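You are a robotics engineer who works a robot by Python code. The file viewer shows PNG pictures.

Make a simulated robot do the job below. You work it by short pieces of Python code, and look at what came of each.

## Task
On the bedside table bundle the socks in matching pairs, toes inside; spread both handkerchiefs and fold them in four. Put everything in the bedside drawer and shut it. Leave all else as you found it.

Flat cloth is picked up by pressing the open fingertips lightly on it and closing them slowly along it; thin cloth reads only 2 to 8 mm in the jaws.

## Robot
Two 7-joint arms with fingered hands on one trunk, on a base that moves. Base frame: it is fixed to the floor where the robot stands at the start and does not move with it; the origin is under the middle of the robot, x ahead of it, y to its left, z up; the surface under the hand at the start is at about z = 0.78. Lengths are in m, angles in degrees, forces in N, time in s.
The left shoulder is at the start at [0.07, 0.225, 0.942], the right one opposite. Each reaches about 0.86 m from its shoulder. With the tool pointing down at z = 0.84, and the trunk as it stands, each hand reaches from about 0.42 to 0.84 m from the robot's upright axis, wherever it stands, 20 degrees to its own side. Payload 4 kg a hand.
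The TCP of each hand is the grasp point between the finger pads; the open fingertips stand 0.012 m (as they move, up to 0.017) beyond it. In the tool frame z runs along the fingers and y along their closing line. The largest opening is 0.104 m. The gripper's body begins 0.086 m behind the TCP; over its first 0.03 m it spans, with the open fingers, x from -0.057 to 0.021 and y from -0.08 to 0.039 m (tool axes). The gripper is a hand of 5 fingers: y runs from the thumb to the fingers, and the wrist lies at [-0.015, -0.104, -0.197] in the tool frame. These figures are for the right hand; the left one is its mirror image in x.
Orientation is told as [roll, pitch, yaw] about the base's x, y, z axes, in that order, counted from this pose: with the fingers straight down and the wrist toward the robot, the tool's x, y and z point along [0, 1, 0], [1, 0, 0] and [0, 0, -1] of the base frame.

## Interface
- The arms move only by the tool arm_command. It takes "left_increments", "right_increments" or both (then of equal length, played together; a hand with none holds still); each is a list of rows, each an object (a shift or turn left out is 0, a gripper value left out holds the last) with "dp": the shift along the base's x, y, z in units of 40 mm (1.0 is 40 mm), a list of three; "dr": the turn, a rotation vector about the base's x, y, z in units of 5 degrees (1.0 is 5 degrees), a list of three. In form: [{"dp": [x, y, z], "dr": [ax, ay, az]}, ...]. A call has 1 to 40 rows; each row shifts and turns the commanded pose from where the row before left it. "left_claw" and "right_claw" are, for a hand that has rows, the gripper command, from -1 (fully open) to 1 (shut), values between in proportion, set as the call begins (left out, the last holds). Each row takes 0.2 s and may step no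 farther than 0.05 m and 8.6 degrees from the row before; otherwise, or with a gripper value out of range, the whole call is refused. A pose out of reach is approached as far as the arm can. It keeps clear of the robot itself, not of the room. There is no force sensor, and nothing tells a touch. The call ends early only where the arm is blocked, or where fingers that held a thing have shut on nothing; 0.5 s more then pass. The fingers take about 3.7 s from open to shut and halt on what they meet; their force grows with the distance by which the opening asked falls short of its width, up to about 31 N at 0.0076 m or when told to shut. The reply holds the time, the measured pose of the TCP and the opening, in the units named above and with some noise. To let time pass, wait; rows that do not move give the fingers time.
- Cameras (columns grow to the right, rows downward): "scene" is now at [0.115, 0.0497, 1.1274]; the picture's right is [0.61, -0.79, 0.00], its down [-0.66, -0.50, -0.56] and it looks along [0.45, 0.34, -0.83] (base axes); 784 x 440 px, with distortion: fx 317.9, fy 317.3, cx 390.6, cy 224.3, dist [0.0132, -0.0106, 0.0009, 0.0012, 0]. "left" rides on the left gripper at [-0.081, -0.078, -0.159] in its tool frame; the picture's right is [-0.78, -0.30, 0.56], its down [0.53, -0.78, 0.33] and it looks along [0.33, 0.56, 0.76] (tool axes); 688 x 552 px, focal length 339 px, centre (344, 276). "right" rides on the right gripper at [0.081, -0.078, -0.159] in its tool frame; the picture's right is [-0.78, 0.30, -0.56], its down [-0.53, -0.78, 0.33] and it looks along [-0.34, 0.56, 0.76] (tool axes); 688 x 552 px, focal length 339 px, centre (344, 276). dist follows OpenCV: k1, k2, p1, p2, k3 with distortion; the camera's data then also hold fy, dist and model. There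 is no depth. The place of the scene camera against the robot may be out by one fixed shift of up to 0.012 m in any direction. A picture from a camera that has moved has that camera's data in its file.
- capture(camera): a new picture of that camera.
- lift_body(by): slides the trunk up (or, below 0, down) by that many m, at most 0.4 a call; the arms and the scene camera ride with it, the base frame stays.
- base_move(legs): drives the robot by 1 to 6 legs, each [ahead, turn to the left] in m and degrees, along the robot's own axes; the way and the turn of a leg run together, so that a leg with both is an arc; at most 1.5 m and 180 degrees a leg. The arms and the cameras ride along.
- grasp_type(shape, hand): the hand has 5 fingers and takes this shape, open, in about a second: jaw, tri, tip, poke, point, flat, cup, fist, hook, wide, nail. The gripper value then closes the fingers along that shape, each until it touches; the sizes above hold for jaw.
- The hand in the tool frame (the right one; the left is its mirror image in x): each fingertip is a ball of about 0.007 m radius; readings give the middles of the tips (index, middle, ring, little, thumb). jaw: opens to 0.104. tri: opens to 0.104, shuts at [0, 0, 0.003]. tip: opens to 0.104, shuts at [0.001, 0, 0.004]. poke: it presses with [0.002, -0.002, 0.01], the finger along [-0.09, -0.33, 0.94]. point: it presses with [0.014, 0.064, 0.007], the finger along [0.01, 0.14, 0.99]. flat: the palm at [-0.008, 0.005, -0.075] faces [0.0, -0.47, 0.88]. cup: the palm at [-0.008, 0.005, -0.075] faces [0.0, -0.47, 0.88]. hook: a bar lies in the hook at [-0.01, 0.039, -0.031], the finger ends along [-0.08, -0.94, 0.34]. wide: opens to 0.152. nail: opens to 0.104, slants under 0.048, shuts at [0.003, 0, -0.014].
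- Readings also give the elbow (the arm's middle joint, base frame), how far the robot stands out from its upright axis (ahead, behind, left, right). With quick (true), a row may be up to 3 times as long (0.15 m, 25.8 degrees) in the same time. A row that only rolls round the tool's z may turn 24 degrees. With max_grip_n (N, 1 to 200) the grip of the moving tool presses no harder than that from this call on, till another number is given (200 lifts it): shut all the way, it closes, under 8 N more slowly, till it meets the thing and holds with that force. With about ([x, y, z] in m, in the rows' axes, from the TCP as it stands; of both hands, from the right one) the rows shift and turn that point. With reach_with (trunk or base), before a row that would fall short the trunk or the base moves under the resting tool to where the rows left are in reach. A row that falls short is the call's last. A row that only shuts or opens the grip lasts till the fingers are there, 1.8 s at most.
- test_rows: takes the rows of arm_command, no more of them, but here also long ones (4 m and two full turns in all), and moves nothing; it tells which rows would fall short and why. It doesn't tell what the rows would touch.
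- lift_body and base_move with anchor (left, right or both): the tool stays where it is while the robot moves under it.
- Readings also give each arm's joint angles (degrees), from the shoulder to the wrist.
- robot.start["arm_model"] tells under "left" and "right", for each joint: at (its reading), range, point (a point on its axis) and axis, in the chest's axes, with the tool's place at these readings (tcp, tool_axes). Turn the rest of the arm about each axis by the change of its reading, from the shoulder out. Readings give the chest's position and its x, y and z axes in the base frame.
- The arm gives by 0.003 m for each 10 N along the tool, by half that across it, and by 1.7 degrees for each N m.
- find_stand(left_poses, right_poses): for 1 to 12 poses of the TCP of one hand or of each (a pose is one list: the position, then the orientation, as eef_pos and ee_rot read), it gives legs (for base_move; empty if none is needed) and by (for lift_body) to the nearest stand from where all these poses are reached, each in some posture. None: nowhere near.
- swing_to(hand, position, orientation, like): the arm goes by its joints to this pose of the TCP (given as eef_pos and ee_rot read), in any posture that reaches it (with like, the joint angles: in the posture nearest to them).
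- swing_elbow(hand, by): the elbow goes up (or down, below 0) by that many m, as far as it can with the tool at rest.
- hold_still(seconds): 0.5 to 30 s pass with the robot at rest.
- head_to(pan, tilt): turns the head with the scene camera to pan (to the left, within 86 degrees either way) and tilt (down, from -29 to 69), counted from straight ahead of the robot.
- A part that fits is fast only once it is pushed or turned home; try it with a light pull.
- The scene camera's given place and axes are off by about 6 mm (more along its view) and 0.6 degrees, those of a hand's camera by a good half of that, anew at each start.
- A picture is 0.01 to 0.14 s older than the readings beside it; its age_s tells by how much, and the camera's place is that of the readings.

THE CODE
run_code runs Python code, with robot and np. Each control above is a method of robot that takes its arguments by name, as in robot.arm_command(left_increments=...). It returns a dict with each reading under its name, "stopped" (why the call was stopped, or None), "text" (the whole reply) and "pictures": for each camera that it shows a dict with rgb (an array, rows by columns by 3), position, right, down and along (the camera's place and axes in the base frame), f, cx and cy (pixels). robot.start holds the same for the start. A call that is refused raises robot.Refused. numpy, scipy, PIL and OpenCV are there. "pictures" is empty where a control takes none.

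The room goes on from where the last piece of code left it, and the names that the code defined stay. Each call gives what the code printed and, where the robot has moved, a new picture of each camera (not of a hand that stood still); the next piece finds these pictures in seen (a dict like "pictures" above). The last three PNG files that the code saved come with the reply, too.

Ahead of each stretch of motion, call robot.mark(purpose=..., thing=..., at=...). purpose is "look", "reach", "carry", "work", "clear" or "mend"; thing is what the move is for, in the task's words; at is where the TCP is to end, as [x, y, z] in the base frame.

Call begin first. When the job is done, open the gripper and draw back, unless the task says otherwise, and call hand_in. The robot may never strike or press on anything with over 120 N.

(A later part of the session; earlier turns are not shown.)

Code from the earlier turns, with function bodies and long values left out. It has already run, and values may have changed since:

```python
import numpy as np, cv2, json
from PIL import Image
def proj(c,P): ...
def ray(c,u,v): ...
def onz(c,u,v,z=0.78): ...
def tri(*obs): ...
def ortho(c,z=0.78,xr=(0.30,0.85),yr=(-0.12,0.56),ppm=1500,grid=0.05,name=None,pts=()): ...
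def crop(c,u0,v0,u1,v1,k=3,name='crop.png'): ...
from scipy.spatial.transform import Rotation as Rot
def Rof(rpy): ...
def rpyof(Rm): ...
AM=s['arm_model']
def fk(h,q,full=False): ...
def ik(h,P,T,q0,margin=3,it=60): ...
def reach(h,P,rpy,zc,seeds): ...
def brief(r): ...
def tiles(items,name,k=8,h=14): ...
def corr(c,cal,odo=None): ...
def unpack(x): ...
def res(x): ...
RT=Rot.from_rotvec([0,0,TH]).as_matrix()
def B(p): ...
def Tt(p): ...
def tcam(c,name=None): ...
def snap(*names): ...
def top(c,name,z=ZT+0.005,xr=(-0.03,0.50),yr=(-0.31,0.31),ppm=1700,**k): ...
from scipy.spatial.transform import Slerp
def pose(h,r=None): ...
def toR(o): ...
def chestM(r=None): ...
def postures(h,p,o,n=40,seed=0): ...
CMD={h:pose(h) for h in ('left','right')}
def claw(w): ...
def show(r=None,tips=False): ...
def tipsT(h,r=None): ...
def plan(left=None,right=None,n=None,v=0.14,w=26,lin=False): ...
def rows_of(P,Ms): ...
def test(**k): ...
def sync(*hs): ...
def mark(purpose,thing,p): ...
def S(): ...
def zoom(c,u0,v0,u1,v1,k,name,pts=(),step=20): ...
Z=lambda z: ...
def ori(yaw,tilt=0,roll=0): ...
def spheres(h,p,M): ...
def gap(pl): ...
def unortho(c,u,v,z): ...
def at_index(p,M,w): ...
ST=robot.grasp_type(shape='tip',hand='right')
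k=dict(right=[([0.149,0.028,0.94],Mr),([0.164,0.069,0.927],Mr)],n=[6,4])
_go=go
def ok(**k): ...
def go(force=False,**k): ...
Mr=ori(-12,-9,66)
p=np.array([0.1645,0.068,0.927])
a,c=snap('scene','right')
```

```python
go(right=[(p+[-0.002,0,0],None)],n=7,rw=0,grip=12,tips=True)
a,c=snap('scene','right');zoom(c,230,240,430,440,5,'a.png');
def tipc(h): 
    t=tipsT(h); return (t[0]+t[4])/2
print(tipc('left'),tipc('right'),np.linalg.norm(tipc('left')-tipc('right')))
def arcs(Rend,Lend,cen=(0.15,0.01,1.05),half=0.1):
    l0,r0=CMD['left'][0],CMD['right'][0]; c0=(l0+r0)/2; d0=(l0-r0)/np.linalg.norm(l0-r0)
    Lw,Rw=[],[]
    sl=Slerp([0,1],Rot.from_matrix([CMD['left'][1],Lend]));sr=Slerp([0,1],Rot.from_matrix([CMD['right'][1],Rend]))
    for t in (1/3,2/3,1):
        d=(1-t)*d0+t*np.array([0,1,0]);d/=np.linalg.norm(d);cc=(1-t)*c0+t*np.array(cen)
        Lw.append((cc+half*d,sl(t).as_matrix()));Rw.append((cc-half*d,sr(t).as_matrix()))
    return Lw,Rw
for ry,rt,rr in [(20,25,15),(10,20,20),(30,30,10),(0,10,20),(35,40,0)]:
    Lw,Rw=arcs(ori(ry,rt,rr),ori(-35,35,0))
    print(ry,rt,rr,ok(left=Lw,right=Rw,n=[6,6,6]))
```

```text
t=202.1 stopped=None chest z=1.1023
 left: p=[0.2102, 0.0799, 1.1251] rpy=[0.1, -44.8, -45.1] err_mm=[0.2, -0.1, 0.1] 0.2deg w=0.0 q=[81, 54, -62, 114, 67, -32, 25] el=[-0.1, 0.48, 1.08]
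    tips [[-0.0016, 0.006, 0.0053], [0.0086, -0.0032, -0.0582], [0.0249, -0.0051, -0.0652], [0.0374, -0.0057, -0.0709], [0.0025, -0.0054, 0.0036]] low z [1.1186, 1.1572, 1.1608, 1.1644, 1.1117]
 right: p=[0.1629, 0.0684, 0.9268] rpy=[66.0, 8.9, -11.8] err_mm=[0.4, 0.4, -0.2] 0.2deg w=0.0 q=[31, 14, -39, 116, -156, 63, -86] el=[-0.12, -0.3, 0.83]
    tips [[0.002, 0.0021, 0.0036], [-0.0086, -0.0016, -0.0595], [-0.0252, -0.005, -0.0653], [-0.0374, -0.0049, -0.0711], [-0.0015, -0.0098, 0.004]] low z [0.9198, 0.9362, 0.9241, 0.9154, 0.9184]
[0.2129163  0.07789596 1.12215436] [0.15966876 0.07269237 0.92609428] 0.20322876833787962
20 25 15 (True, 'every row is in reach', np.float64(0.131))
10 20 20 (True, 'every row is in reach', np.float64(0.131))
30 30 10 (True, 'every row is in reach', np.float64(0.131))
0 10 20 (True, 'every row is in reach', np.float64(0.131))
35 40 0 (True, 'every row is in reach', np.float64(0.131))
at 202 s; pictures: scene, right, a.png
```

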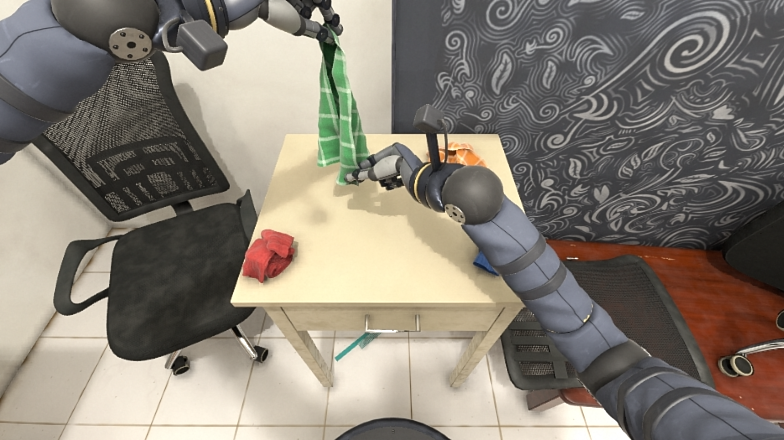

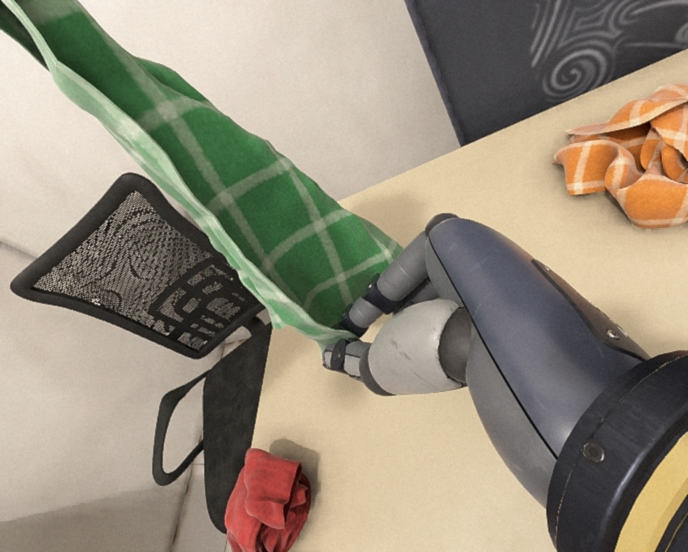

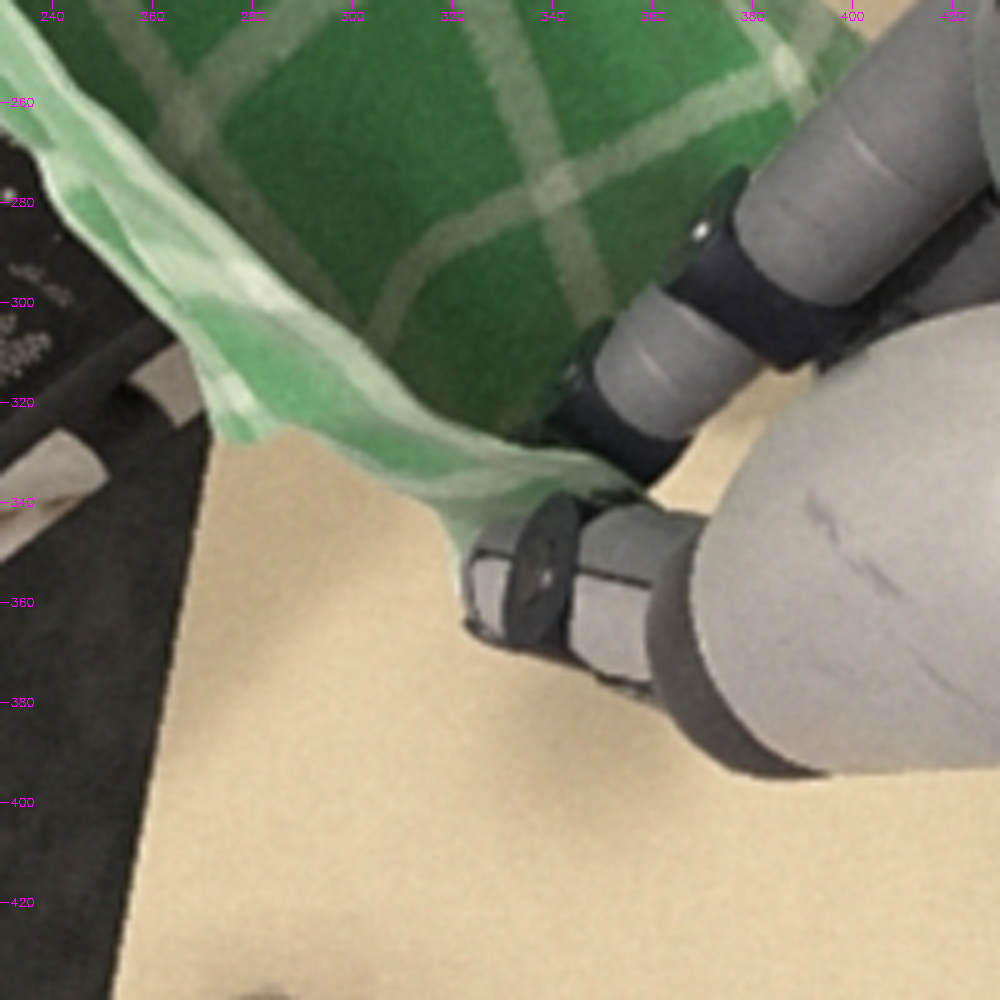

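```python
import inspect
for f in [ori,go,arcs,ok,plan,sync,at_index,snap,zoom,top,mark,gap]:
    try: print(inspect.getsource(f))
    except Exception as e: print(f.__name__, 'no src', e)
cs=snap('scene','left','right')
print(type(cs))
show()
```

```text
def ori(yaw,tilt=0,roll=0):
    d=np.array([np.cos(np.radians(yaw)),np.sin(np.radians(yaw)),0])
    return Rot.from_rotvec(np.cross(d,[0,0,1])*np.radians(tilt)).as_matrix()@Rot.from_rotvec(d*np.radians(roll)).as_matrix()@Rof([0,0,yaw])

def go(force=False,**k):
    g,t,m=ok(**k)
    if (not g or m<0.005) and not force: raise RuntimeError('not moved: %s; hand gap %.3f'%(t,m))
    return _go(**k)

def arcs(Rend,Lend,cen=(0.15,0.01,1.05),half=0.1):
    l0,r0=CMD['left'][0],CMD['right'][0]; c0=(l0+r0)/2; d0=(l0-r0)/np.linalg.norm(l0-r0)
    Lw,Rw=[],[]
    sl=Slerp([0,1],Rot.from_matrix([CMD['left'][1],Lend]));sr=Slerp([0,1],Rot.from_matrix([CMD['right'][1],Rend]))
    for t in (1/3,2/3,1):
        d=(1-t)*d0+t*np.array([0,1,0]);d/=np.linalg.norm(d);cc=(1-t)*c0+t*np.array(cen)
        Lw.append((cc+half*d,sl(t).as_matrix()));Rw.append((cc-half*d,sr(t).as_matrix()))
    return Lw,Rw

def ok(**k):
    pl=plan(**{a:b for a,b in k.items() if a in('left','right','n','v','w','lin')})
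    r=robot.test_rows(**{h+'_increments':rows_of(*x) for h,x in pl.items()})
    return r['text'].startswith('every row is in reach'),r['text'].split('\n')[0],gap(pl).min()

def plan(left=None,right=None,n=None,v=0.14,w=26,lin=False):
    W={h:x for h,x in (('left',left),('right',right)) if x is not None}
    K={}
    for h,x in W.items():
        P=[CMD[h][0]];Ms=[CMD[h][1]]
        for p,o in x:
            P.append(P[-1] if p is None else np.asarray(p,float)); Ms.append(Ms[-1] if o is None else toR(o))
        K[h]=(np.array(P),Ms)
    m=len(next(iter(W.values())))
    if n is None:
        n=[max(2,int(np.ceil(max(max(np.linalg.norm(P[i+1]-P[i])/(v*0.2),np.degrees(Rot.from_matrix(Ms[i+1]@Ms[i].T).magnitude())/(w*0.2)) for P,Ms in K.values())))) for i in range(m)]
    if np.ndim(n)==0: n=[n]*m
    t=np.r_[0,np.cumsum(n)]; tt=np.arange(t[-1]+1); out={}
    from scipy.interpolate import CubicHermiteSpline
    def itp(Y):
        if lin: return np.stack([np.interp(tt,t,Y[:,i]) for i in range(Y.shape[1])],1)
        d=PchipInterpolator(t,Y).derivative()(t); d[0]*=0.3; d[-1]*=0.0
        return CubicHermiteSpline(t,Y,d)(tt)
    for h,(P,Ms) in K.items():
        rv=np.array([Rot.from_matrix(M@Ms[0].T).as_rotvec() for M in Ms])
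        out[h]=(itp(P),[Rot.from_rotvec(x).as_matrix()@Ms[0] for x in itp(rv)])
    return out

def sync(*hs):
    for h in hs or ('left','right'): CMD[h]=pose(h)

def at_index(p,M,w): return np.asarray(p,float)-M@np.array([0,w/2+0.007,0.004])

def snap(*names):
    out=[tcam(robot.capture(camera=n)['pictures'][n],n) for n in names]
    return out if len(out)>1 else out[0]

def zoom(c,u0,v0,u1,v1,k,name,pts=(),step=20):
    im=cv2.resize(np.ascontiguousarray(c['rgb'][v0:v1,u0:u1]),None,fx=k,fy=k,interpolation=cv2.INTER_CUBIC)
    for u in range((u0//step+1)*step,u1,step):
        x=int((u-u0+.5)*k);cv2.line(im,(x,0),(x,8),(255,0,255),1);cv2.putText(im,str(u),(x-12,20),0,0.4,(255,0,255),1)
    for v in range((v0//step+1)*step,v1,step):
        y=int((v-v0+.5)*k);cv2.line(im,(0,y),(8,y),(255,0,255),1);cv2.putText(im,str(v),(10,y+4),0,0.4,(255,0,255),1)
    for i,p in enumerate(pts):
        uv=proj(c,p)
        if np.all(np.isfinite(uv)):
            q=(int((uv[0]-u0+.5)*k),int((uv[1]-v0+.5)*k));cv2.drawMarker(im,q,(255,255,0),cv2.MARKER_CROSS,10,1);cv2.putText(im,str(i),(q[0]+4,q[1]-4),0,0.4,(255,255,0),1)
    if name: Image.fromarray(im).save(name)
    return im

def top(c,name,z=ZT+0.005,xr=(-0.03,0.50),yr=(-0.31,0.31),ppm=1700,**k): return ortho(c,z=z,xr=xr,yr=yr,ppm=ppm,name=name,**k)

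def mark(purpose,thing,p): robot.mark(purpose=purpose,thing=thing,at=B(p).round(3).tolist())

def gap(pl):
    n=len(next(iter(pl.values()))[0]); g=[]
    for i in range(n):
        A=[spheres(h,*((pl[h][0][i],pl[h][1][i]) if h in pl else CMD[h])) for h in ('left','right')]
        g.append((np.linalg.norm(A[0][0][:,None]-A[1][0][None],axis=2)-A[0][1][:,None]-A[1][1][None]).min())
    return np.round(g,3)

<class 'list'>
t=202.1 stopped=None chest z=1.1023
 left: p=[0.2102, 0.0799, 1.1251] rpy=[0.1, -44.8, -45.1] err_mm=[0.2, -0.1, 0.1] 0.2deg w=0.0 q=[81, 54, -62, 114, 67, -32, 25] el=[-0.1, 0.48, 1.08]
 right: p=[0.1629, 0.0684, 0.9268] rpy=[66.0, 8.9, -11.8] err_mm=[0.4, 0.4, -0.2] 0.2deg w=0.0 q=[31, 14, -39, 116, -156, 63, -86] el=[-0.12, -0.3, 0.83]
at 202 s; pictures: none, as the robot has not moved
```

```python
for c,n in zip(cs,['s','l','r']):
    Image.fromarray(cv2.resize(np.ascontiguousarray(c['rgb']),None,fx=1.6,fy=1.6,interpolation=cv2.INTER_CUBIC)).save(f'{n}.png')
```

```text
at 202 s; pictures: s.png, l.png, r.png
```

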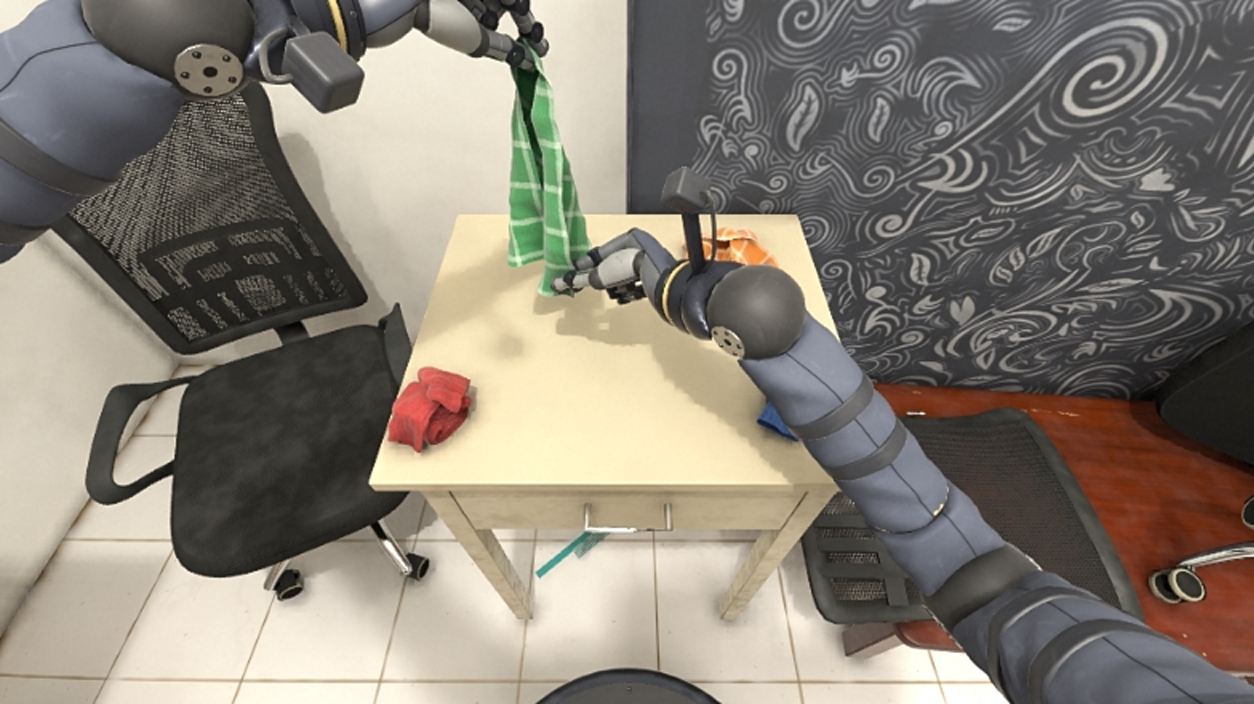

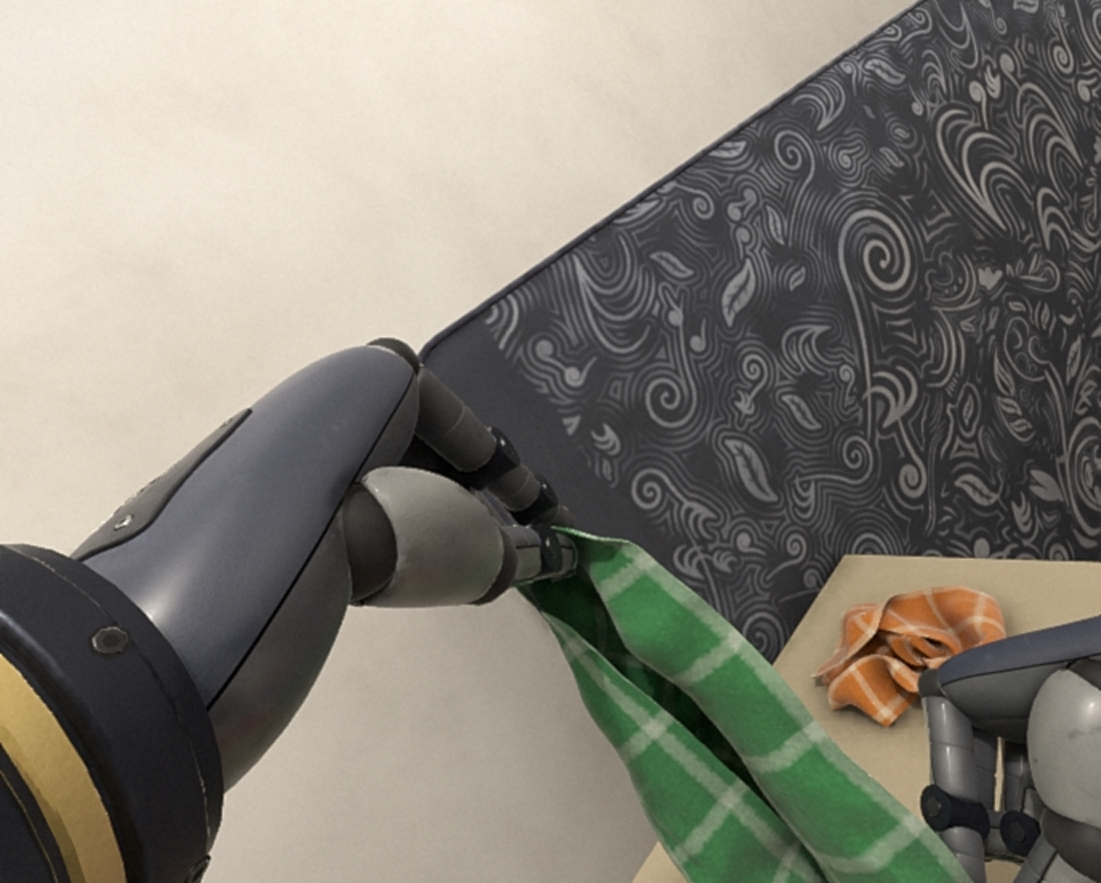

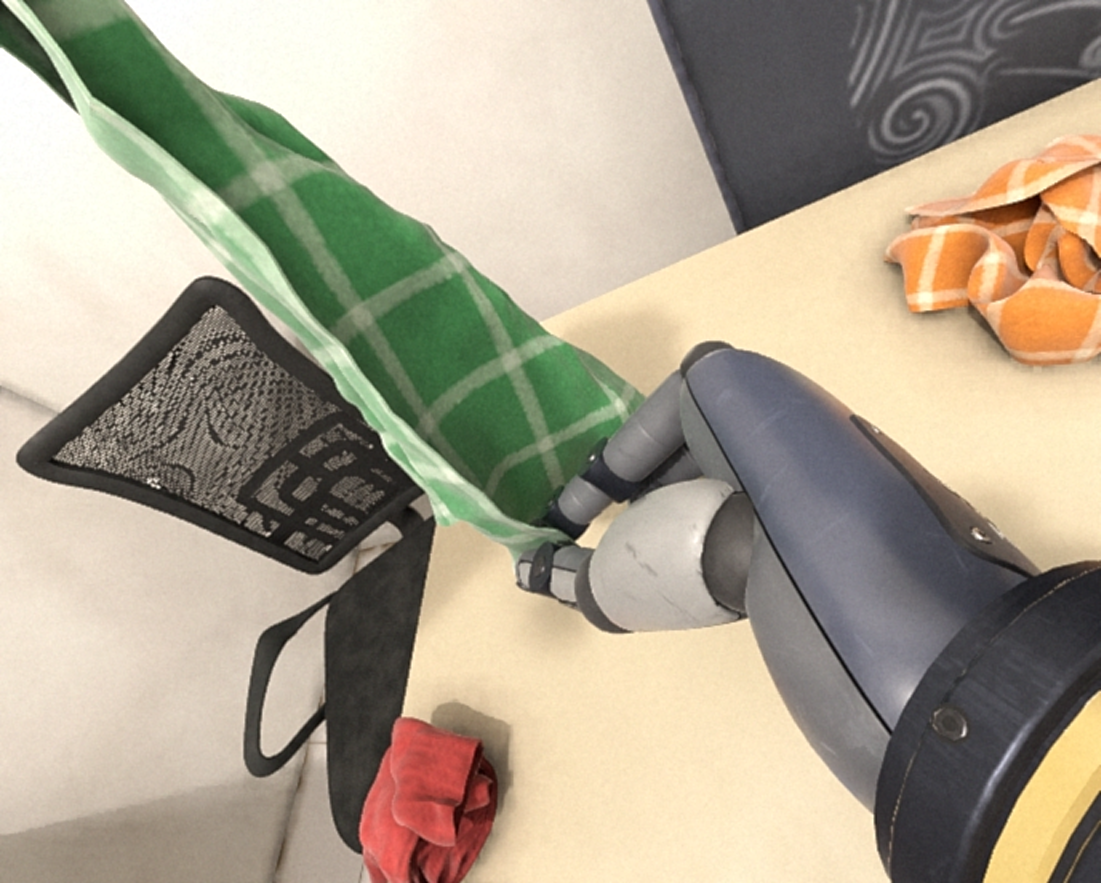

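```python
Lw,Rw=arcs(ori(30,30,10),ori(-35,35,0))
print(ok(left=Lw,right=Rw,n=[6,6,6]))
mark('work','green handkerchief: open it out between both hands',Rw[-1][0])
go(left=Lw,right=Rw,n=[6,6,6])
```

```text
(True, 'every row is in reach', np.float64(0.131))
t=206.2 stopped=None chest z=1.1024
 left: p=[0.1499, 0.109, 1.0501] rpy=[-0.2, -35.4, -35.1] err_mm=[-0.1, -1.0, 0.1] 0.5deg w=0.0 q=[74, 62, -61, 131, 49, -46, 46] el=[-0.13, 0.51, 1.06]
 right: p=[0.1509, -0.0895, 1.0504] rpy=[10.0, -30.0, 29.9] err_mm=[0.9, 0.5, 0.4] 0.1deg w=0.0 q=[59, 47, -40, 126, -124, 63, -142] el=[-0.1, -0.46, 1.0]
at 206 s; pictures: scene, right, left
```

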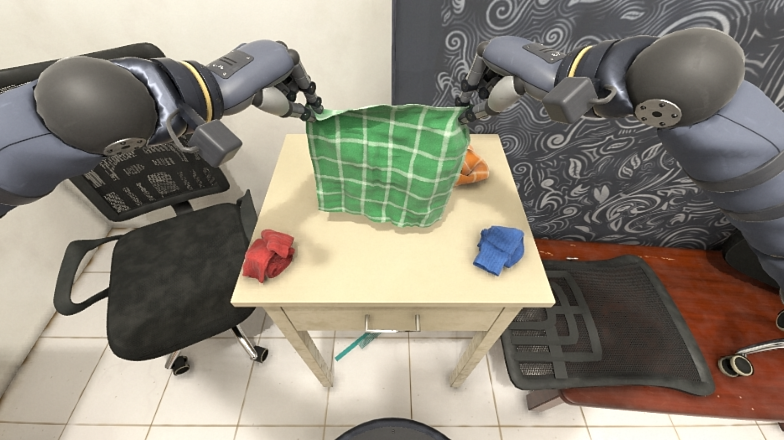

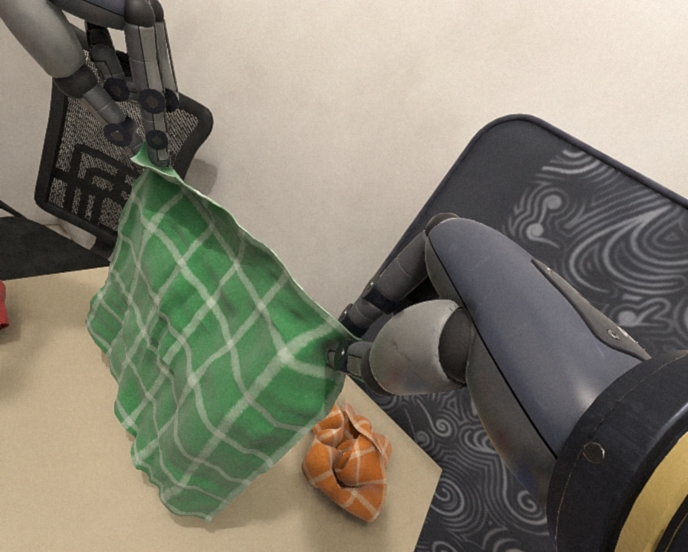

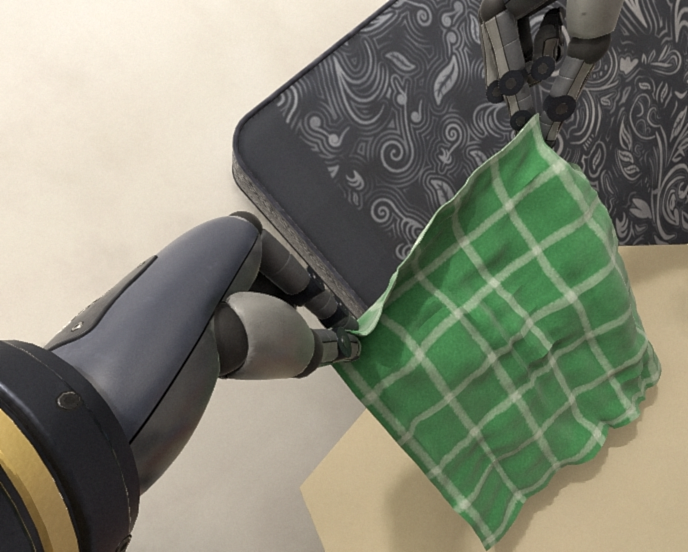

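```python
S,Lc,Rc=snap('scene','left','right')
zoom(S,280,80,500,240,5,'s.png',pts=[CMD['left'][0],CMD['right'][0]])
zoom(Lc,300,90,680,552,2,'l.png',pts=[CMD['left'][0],CMD['right'][0]])
zoom(Rc,60,100,400,540,2,'r.png',pts=[CMD['left'][0],CMD['right'][0]])
print(AM['right']['range'],AM['left']['range'])
```

```text
[[-66.0, 170.0], [-23.0, 147.0], [-147.0, 147.0], [2.0, 144.0], [-164.0, 164.0], [-115.0, 115.0], [-172.0, 172.0]] [[-66.0, 170.0], [-23.0, 147.0], [-147.0, 147.0], [2.0, 144.0], [-164.0, 164.0], [-115.0, 115.0], [-172.0, 172.0]]
at 207 s; pictures: s.png, l.png, r.png
```

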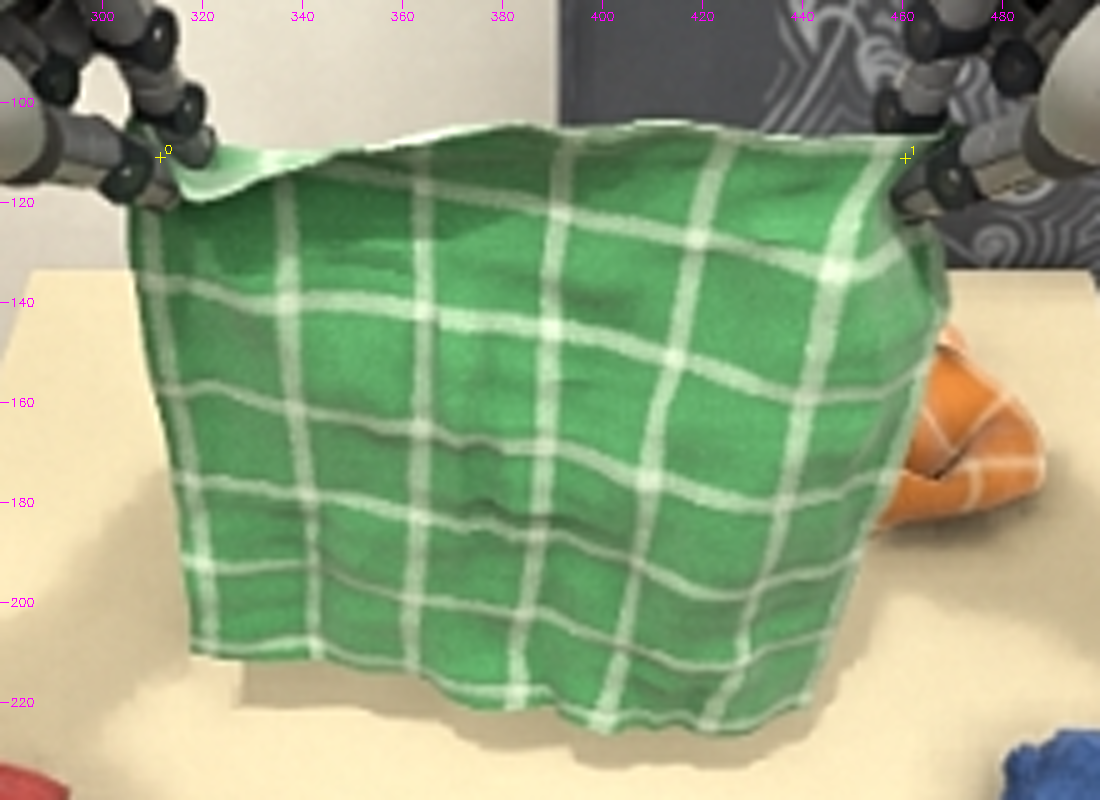

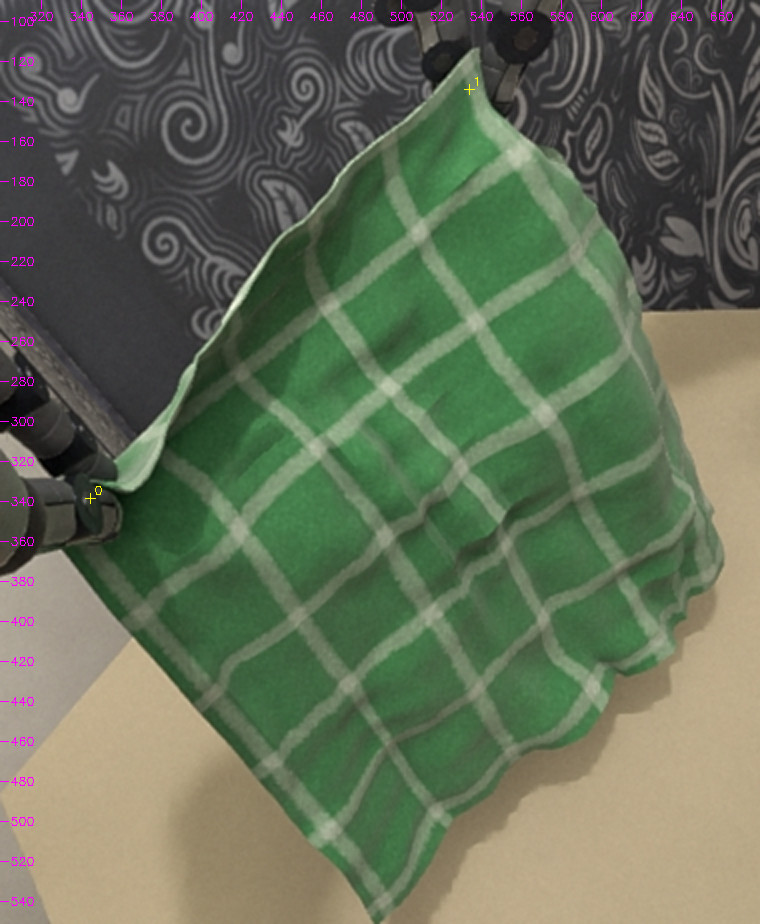

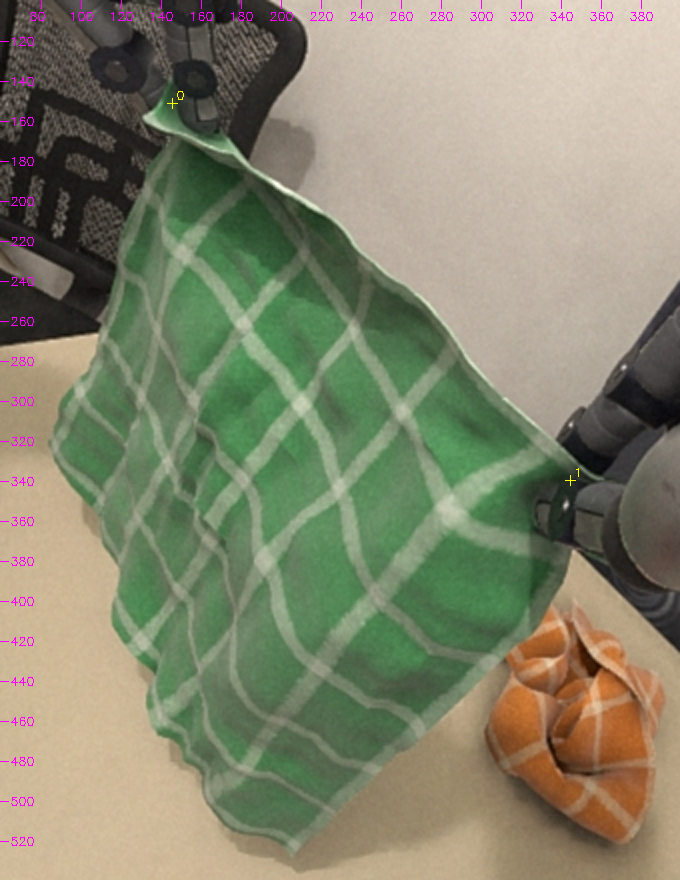

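```python
print('bottom left',tri((S,318,210),(Lc,488,551),(Rc,85,322)))
print('bottom right',tri((S,441,220),(Rc,206,527)))
print('cross A',tri((S,446,134),(Lc,557,168),(Rc,283,356)))
print('cross B',tri((S,419,127),(Lc,509,205),(Rc,260,305)))
print('cross C',tri((S,391,122),(Lc,462,242),(Rc,236,263)))
print('cross D',tri((S,337,140),(Lc,419,352),(Rc,150,226)))
print(tipsT('left').round(3),tipsT('right').round(3))
def follow(h,path,du=0,dz=0,q0=None):
    cp,cM=chestM(); cp=B(Tt(cp)+[du,0,dz]); q=np.array(q0 if q0 is not None else ST[h+'_joints'] if h+'_joints' in ST else 0,float); out=[]
    for p,M in path:
        q,o=ik(h,cM.T@(B(p)-cp),cM.T@RT@M,q,margin=3)
        el=Tt(cp+cM@fk(h,q,True)[2][3]); out.append((o,q.round(0),el.round(2)))
    return out
print([k for k in ST.keys()])
```

```text
bottom left (array([0.15607698, 0.13983359, 0.83958117]), [0.0013, 0.0002, 0.0011])
bottom right (array([ 0.14247121, -0.0914034 ,  0.82585475]), [0.0007, 0.0007])
cross A (array([ 0.13079259, -0.07116737,  1.02817826]), [0.0005, 0.0015, 0.001])
cross B (array([ 0.14555728, -0.03506086,  1.02886072]), [0.0006, 0.0009, 0.0005])
cross C (array([0.15768389, 0.00360009, 1.02940134]), [0.0012, 0.0014, 0.0002])
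cross D (array([0.14879258, 0.0814588 , 1.00484407]), [0.001, 0.0014, 0.0005])
[[0.155 0.103 1.049]
 [0.125 0.137 1.096]
 [0.13  0.154 1.1  ]
 [0.134 0.166 1.104]
 [0.151 0.112 1.044]] [[ 0.153 -0.086  1.049]
 [ 0.134 -0.121  1.099]
 [ 0.139 -0.138  1.102]
 [ 0.144 -0.15   1.103]
 [ 0.147 -0.095  1.042]]
['stopped', 'text', 'clock', 'left_eef_pos', 'left_ee_rot', 'left_width', 'left_shape', 'left_fingertips', 'left_joint angles', 'left_elbow', 'right_eef_pos', 'right_ee_rot', 'right_width', 'right_shape', 'right_fingertips', 'right_joint angles', 'right_elbow', "left joints allow a turn about the tool's z of", "right joints allow a turn about the tool's z of", 'trunk travel left (down, up)', 'robot x, y, heading', 'stands out', 'chest position', 'chest axes', 'head pan, tilt', 'pictures']
at 207 s; pictures: none, as the robot has not moved
```

```python
def follow(h,path,du=0,dz=0,q0=None,sub=4,start=None):
    cp,cM=chestM(); cp=B(Tt(cp)+[du,0,dz]); q=np.array(q0 if q0 is not None else ST[h+'_joint angles'],float); out=[]
    p0,M0=start or (CMD[h][0]+[du,0,dz],CMD[h][1]); rg=np.array(AM[h]['range'])
    for p,M in path:
        p=np.array(p,float); sl=Slerp([0,1],Rot.from_matrix([M0,M])); good=True
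        for t in np.linspace(0,1,sub+1)[1:]:
            q,o=ik(h,cM.T@(B(p0+(p-p0)*t)-cp),cM.T@RT@sl(t).as_matrix(),q,margin=3); good&=o
        el=Tt(cp+cM@fk(h,q,True)[2][3]); out.append((good,q.round(0).astype(int).tolist(),el.round(2).tolist())); p0,M0=p,M
    return out
for du in (0,-0.06,-0.1,-0.15):
  for dz in (0,-0.08):
    print('du',du,'dz',dz)
    for h,s in (('left',1),('right',-1)):
        v=0.01+0.1*s
        path=[((0.25,v,1.02),ori(-30*s,35)),((0.12,v,0.88),ori(-30*s,38)),((-0.007,v,0.787),ori(-30*s,42)),((0.1,v,0.88),ori(-25*s,25)),((0.2,v,0.80),ori(-20*s,5))]
        o=follow(h,path,du,dz)
        print('  ',h,[int(x[0]) for x in o],o[2][1:],o[4][1:])
```

```text
du 0 dz 0
   left [1, 1, 1, 0, 1] ([-2, 63, -58, 138, -58, -39, 92], [-0.3, 0.51, 0.94]) ([50, 39, -59, 107, 36, -68, 40], [-0.09, 0.41, 0.94])
   right [1, 1, 0, 0, 1] ([-25, 39, -19, 136, -161, 19, -169], [-0.4, -0.43, 0.86]) ([37, 24, -40, 105, -154, 78, -154], [-0.11, -0.35, 0.87])
du 0 dz -0.08
   left [1, 1, 0, 0, 1] ([-19, 58, -29, 141, -51, -22, 86], [-0.35, 0.5, 0.84]) ([49, 32, -43, 110, 38, -84, 32], [-0.08, 0.39, 0.85])
   right [1, 1, 0, 0, 1] ([-23, 38, -17, 141, -161, 19, -169], [-0.39, -0.43, 0.77]) ([100, 38, -108, 109, -126, 52, -114], [-0.04, -0.42, 1.06])
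du -0.06 dz 0
   left [1, 1, 1, 1, 1] ([0, 56, -46, 132, -41, -30, 79], [-0.35, 0.49, 0.9]) ([59, 35, -66, 93, 42, -60, 37], [-0.12, 0.4, 0.96])
   right [1, 1, 0, 0, 1] ([-14, 35, -22, 130, -161, 22, -169], [-0.41, -0.41, 0.83]) ([38, 12, -29, 91, -159, 77, -169], [-0.15, -0.29, 0.86])
du -0.06 dz -0.08
   left [1, 1, 0, 0, 1] ([15, 64, -53, 141, -28, -37, 78], [-0.31, 0.51, 0.87]) ([66, 35, -62, 96, 48, -69, 35], [-0.1, 0.4, 0.92])
   right [1, 1, 0, 0, 1] ([-10, 31, -18, 141, -161, 39, -169], [-0.4, -0.39, 0.74]) ([45, 10, -26, 94, -157, 88, -169], [-0.12, -0.28, 0.8])
du -0.1 dz 0
   left [1, 1, 1, 1, 1] ([3, 51, -43, 126, -29, -26, 69], [-0.37, 0.47, 0.89]) ([63, 31, -68, 82, 46, -56, 31], [-0.14, 0.38, 0.98])
   right [1, 1, 0, 0, 1] ([-7, 33, -24, 125, -161, 24, -169], [-0.42, -0.4, 0.82]) ([45, 12, -33, 80, -155, 71, -169], [-0.16, -0.29, 0.88])
du -0.1 dz -0.08
   left [1, 1, 1, 1, 1] ([23, 61, -55, 137, -18, -38, 73], [-0.32, 0.5, 0.87]) ([72, 33, -69, 85, 53, -63, 32], [-0.13, 0.38, 0.94])
   right [1, 1, 0, 1, 1] ([-3, 29, -20, 136, -161, 41, -169], [-0.4, -0.38, 0.73]) ([51, 11, -30, 84, -153, 82, -169], [-0.14, -0.28, 0.83])
du -0.15 dz 0
   left [1, 1, 1, 1, 1] ([10, 47, -42, 119, -16, -22, 58], [-0.39, 0.45, 0.87]) ([67, 25, -69, 66, 51, -52, 23], [-0.17, 0.34, 0.99])
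   right [1, 1, 0, 0, 1] ([2, 31, -27, 117, -161, 24, -169], [-0.43, -0.39, 0.81]) ([55, 12, -42, 64, -147, 62, -169], [-0.18, -0.29, 0.93])
du -0.15 dz -0.08
   left [1, 1, 1, 1, 1] ([27, 56, -52, 129, -8, -33, 65], [-0.35, 0.49, 0.85]) ([76, 27, -71, 70, 57, -58, 24], [-0.16, 0.35, 0.95])
   right [1, 1, 1, 1, 1] ([6, 27, -22, 128, -161, 41, -169], [-0.41, -0.37, 0.73]) ([61, 12, -38, 68, -146, 72, -169], [-0.16, -0.29, 0.88])
at 207 s; pictures: none, as the robot has not moved
```

```python
def bestq(h,p,M,du,dz,qs):
    cp,cM=chestM(); cp=B(Tt(cp)+[du,0,dz]); rg=np.array(AM[h]['range']); best=None
    for q0 in qs:
        for mg in (20,12,6,2):
            q,o=ik(h,cM.T@(B(p)-cp),cM.T@RT@M,q0,margin=mg,it=40)
            if o:
                if best is None or mg>best[0]: best=(mg,q.round(0).astype(int).tolist())
                break
    return best
qs=[[10,30,-25,120,-150,40,-150],[40,50,-55,120,-140,40,-140]]
for du,dz in [(-0.1,-0.08),(-0.15,-0.08),(-0.15,-0.14),(-0.2,-0.1)]:
    print(du,dz,'far',bestq('right',(0.2,-0.09,0.8),ori(20,8,10),du,dz,qs))
    for o in [(15,45,0),(15,45,20),(30,45,0),(30,45,20),(30,55,20),(10,55,30)]:
        print('   ',o,bestq('right',(-0.009,-0.09,0.785),ori(*o),du,dz,qs))
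```

```text
-0.1 -0.08 far (20, [64, 29, -57, 84, -126, 60, -152])
    (15, 45, 0) None
    (15, 45, 20) (6, [-8, 26, -16, 134, -158, 31, -164])
    (30, 45, 0) None
    (30, 45, 20) (12, [7, 51, -32, 127, -139, 14, -160])
    (30, 55, 20) (12, [4, 51, -34, 123, -146, -2, -160])
    (10, 55, 30) (6, [-10, 32, -20, 127, -158, 7, -159])
-0.15 -0.08 far (20, [86, 28, -92, 68, -102, 40, -152])
    (15, 45, 0) None
    (15, 45, 20) (6, [2, 29, -21, 126, -158, 30, -158])
    (30, 45, 0) (2, [3, 28, -22, 128, -162, 35, -169])
    (30, 45, 20) (20, [23, 53, -44, 118, -141, 10, -152])
    (30, 55, 20) (12, [17, 51, -43, 115, -141, -4, -160])
    (10, 55, 30) (6, [0, 32, -23, 119, -155, 8, -158])
-0.15 -0.14 far (12, [74, 23, -57, 69, -119, 62, -160])
    (15, 45, 0) None
    (15, 45, 20) (6, [10, 31, -21, 132, -158, 40, -151])
    (30, 45, 0) (2, [13, 32, -24, 133, -162, 45, -159])
    (30, 45, 20) (20, [27, 53, -39, 124, -135, 19, -152])
    (30, 55, 20) (20, [20, 52, -38, 122, -143, 5, -152])
    (10, 55, 30) (12, [3, 31, -19, 127, -152, 19, -158])
-0.2 -0.1 far (2, [81, 17, -73, 48, -103, 48, -170])
    (15, 45, 0) None
    (15, 45, 20) (6, [14, 30, -24, 119, -155, 31, -155])
    (30, 45, 0) (2, [16, 31, -28, 120, -162, 35, -161])
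    (30, 45, 20) (20, [38, 52, -55, 110, -134, 8, -152])
    (30, 55, 20) (20, [31, 50, -51, 108, -142, -4, -152])
    (10, 55, 30) (12, [10, 32, -26, 113, -150, 10, -159])
at 207 s; pictures: none, as the robot has not moved
```

```python
for o in [(30,45,20),(35,45,20),(35,50,25)]:
    print(o,bestq('right',(-0.009,-0.09,0.785),ori(*o),-0.15,0,qs))
print('far',bestq('right',(0.2,-0.09,0.8),ori(20,8,10),-0.15,0,qs))
mark('work','green handkerchief: make room to lay it flat',CMD['right'][0])
ST=robot.base_move(legs=[[-0.15,0]],anchor='both')
print(ST['text'][:600])
show(); print(ST['robot x, y, heading'],Tt(np.r_[ST['robot x, y, heading'][:2],0]))
sync()
```

```text
(30, 45, 20) (12, [20, 50, -51, 108, -140, -2, -160])
(35, 45, 20) (20, [33, 54, -67, 105, -141, -9, -152])
(35, 50, 25) (20, [39, 54, -76, 99, -142, -23, -147])
far (20, [80, 25, -96, 63, -104, 32, -152])
clock: 211.0
left_eef_pos: [0.5473, 0.3377, 1.0497]
left_ee_rot: [0.2, -35.0, -38.9]
left_width: 0.0
left_shape: tip
left_fingertips: [[-0.0016, 0.006, 0.0053], [0.0086, -0.0032, -0.0582], [0.0249, -0.0051, -0.0652], [0.0374, -0.0057, -0.0709], [0.0033, -0.0046, 0.0042]]
left_joint angles: [81.1, 46.9, -68.7, 97.7, 62.4, -36.2, 23.6]
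left_elbow: [0.205, 0.701, 1.071]
right_eef_pos: [0.5351, 0.1397, 1.0503]
right_ee_rot: [10.1, -30.0, 26.2]
right_width: 0.0
right_shape: tip
right_fingertips: [[0.002, 0.0021, 0.0036], [-0.0086, -0.0016, -0.0595], [-0.0248, -0.0038, -0.0668], [-0.0374, -0.0049, -
t=211.0 stopped=None chest z=1.1005
 left: p=[0.1497, 0.1092, 1.0497] rpy=[0.2, -35.0, -35.3] err_mm=[-0.3, -0.8, -0.3] 0.3deg w=0.0 q=[81, 47, -69, 98, 62, -36, 24] el=[-0.21, 0.45, 1.07]
 right: p=[0.1498, -0.0891, 1.0503] rpy=[10.1, -30.0, 29.8] err_mm=[-0.2, 0.9, 0.3] 0.2deg w=0.0 q=[68, 34, -45, 92, -117, 54, -164] el=[-0.19, -0.4, 1.01]
[-0.1338, 0.2714, -3.8] [-0.52596116  0.00065074  0.        ]
at 211 s; pictures: scene
```

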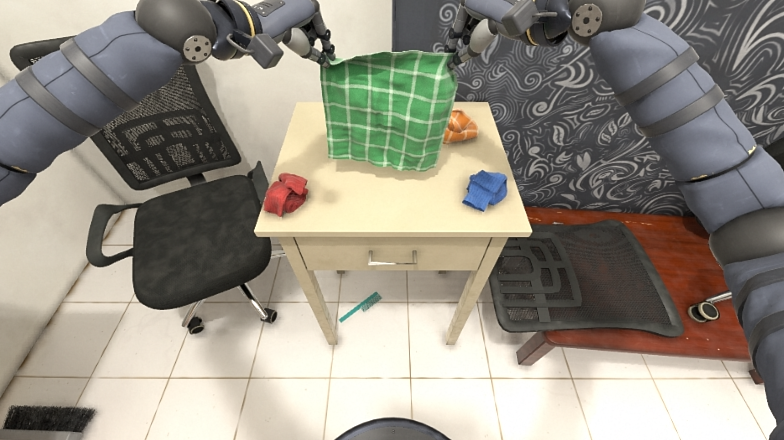

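```python
S=snap('scene')
print('broom',onz(S,95,410,0.0),onz(S,5,408,0))
zoom(S,230,40,550,290,3.5,'s.png',pts=[(0,0.278,0.78),(0,-0.278,0.78),(0.475,0.278,0.78),(0.475,-0.278,0.78),(-0.015,0.051,0.677),(-0.015,-0.053,0.677)])
vl,vr=0.111,-0.088
Lw=[((0.255,vl,1.025),ori(-32,38,-10)),((0.215,vl,0.975),ori(-32,38,-12)),((0.115,vl,0.885),ori(-32,40,-16)),((0.04,vl,0.82),ori(-33,43,-20)),((0.006,vl,0.799),ori(-33,45,-20))]
Rw=[((0.245,vr,1.025),ori(30,36,15)),((0.205,vr,0.975),ori(30,38,16)),((0.105,vr,0.885),ori(31,40,18)),((0.03,vr,0.82),ori(33,43,20)),((-0.004,vr,0.798),ori(33,45,20))]
print(ok(left=Lw,right=Rw,n=[5,4,7,6,4]))
print(ori(-33,45,-20)[:,2],ori(33,45,20)[:,2])
```

```text
broom [-2.11719200e-01  1.04662439e+00 -2.22044605e-16] [-0.21243751  1.38172201  0.        ]
(False, 'right hand would fall short: row 3, 4, 5 (row 3: joint 7 at its end (1 is at the shoulder); short by 0.009 m and 1.0 degrees; another posture of the arm reaches the last pose; with reach_with the robot looks for a place from which the rows are in reach)', np.float64(0.145))
[ 0.37098806 -0.64873473 -0.66446302] [ 0.37098806  0.64873473 -0.66446302]
at 212 s; pictures: scene, s.png
```

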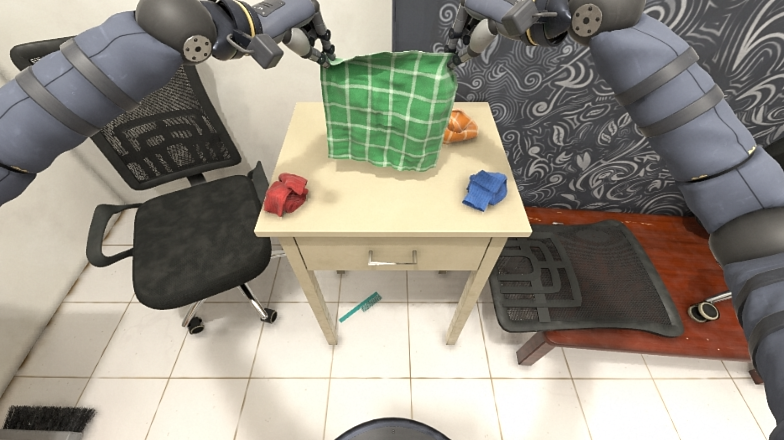

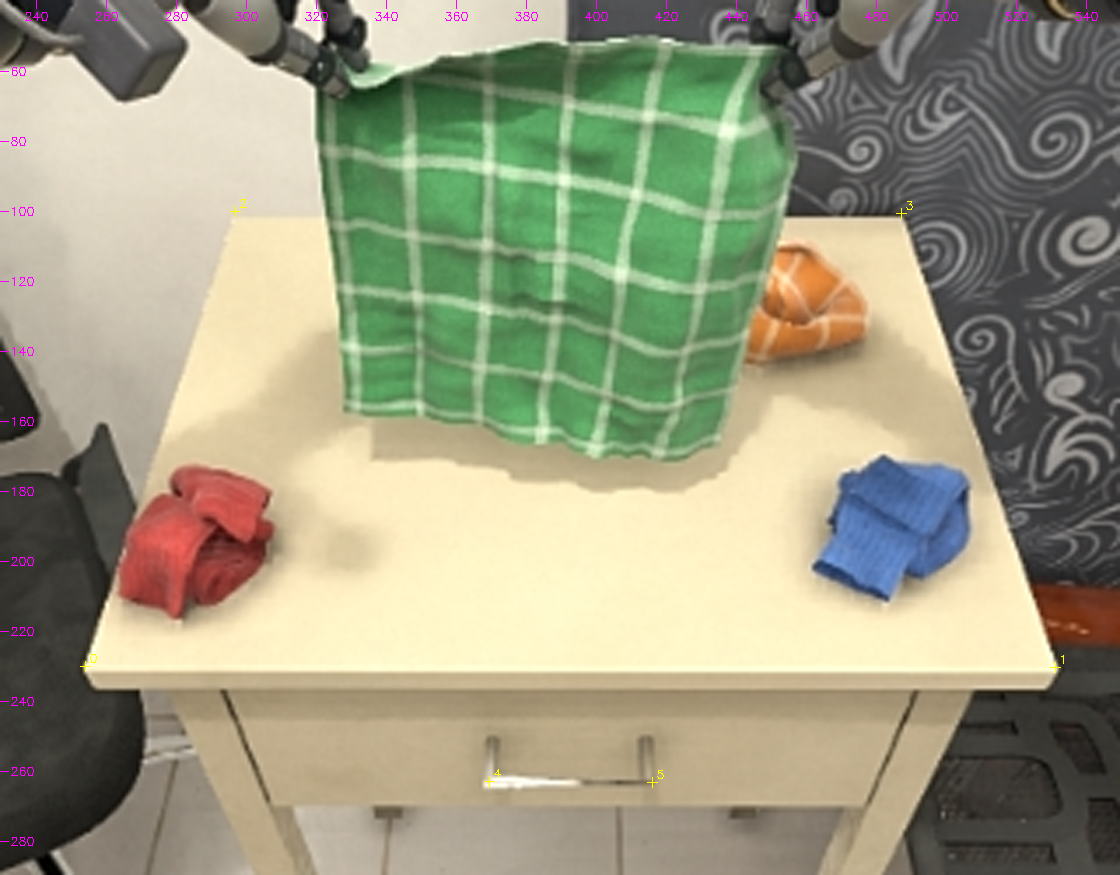

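```python
import itertools
res=[]
for o0 in [(15,35,20),(20,35,30),(10,40,20),(25,30,30)]:
    for o1 in [(33,45,20),(30,45,30),(25,45,25)]:
        mix=lambda t: ori(*(np.array(o0)*(1-t)+np.array(o1)*t))
        Rw=[((0.24,vr,1.02),mix(0)),((0.205,vr,0.975),mix(0.1)),((0.105,vr,0.885),mix(0.55)),((0.03,vr,0.82),mix(0.9)),((-0.004,vr,0.798),mix(1))]
        r=ok(left=Lw,right=Rw,n=[5,4,7,6,4]); print(o0,o1,r[0],r[1][:110])
```

```text
(15, 35, 20) (33, 45, 20) True every row is in reach
(15, 35, 20) (30, 45, 30) True every row is in reach
(15, 35, 20) (25, 45, 25) True every row is in reach
(20, 35, 30) (33, 45, 20) False right hand would fall short: row 3, 4, 5 (row 3: joint 7 at its end (1 is at the shoulder); short by 0.005 m a
(20, 35, 30) (30, 45, 30) False right hand would fall short: row 3, 4, 6 (row 3: joint 7 at its end (1 is at the shoulder); short by 0.004 m a
(20, 35, 30) (25, 45, 25) False right hand would fall short: row 3, 4, 5 (row 3: joint 7 at its end (1 is at the shoulder); short by 0.005 m a
(10, 40, 20) (33, 45, 20) True every row is in reach
(10, 40, 20) (30, 45, 30) True every row is in reach
(10, 40, 20) (25, 45, 25) True every row is in reach
(25, 30, 30) (33, 45, 20) False right hand would fall short: row 3, 4, 5 (row 3: joint 7 at its end (1 is at the shoulder); short by 0.021 m a
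(25, 30, 30) (30, 45, 30) False right hand would fall short: row 3, 4, 5 (row 3: joint 7 at its end (1 is at the shoulder); short by 0.021 m a
(25, 30, 30) (25, 45, 25) False right hand would fall short: row 3, 4, 5 (row 3: joint 7 at its end (1 is at the shoulder); short by 0.022 m a
at 212 s; pictures: scene
```

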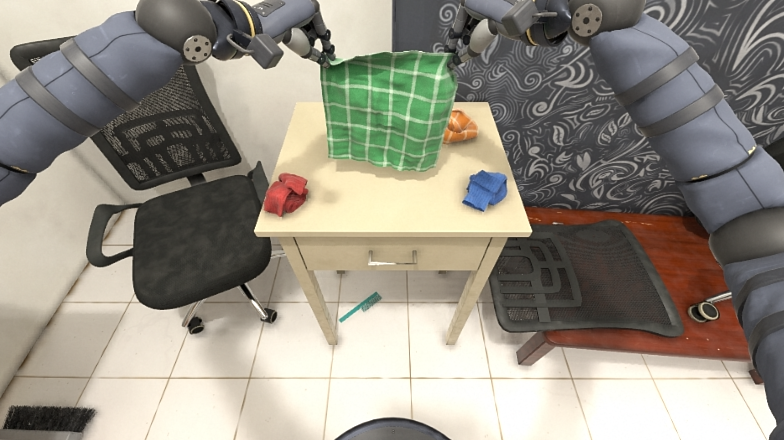

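```python
mixo=lambda o0,o1,t: ori(*(np.array(o0)*(1-t)+np.array(o1)*t))
a0,a1=(15,35,20),(25,45,22); b0,b1=(-28,36,-8),(-25,45,-15)
Rw=[((0.24,vr,1.02),mixo(a0,a1,0)),((0.205,vr,0.975),mixo(a0,a1,0.1)),((0.105,vr,0.885),mixo(a0,a1,0.55)),((0.03,vr,0.82),mixo(a0,a1,0.9)),((-0.004,vr,0.798),mixo(a0,a1,1))]
Lw=[((0.25,vl,1.02),mixo(b0,b1,0)),((0.215,vl,0.975),mixo(b0,b1,0.1)),((0.115,vl,0.885),mixo(b0,b1,0.55)),((0.04,vl,0.82),mixo(b0,b1,0.9)),((0.006,vl,0.799),mixo(b0,b1,1))]
mark('work','green handkerchief: spread it on the table',Rw[-1][0])
go(left=Lw,right=Rw,n=[5,4,7,6,4])
S,Lc,Rc=snap('scene','left','right')
top(S,'t.png',xr=(-0.08,0.45))
```

```text
t=217.3 stopped=None chest z=1.1005
 left: p=[0.0057, 0.1107, 0.7998] rpy=[-14.8, -45.1, -24.9] err_mm=[-0.3, -0.3, 0.8] 0.3deg w=0.0 q=[9, 45, -35, 113, 16, -9, 36] el=[-0.4, 0.45, 0.86]
 right: p=[-0.0038, -0.0882, 0.7989] rpy=[22.0, -45.0, 25.1] err_mm=[0.2, -0.2, 0.9] 0.1deg w=0.0 q=[14, 46, -42, 110, -143, 4, -159] el=[-0.38, -0.45, 0.87]
at 217 s; pictures: scene, right, left, t.png
```

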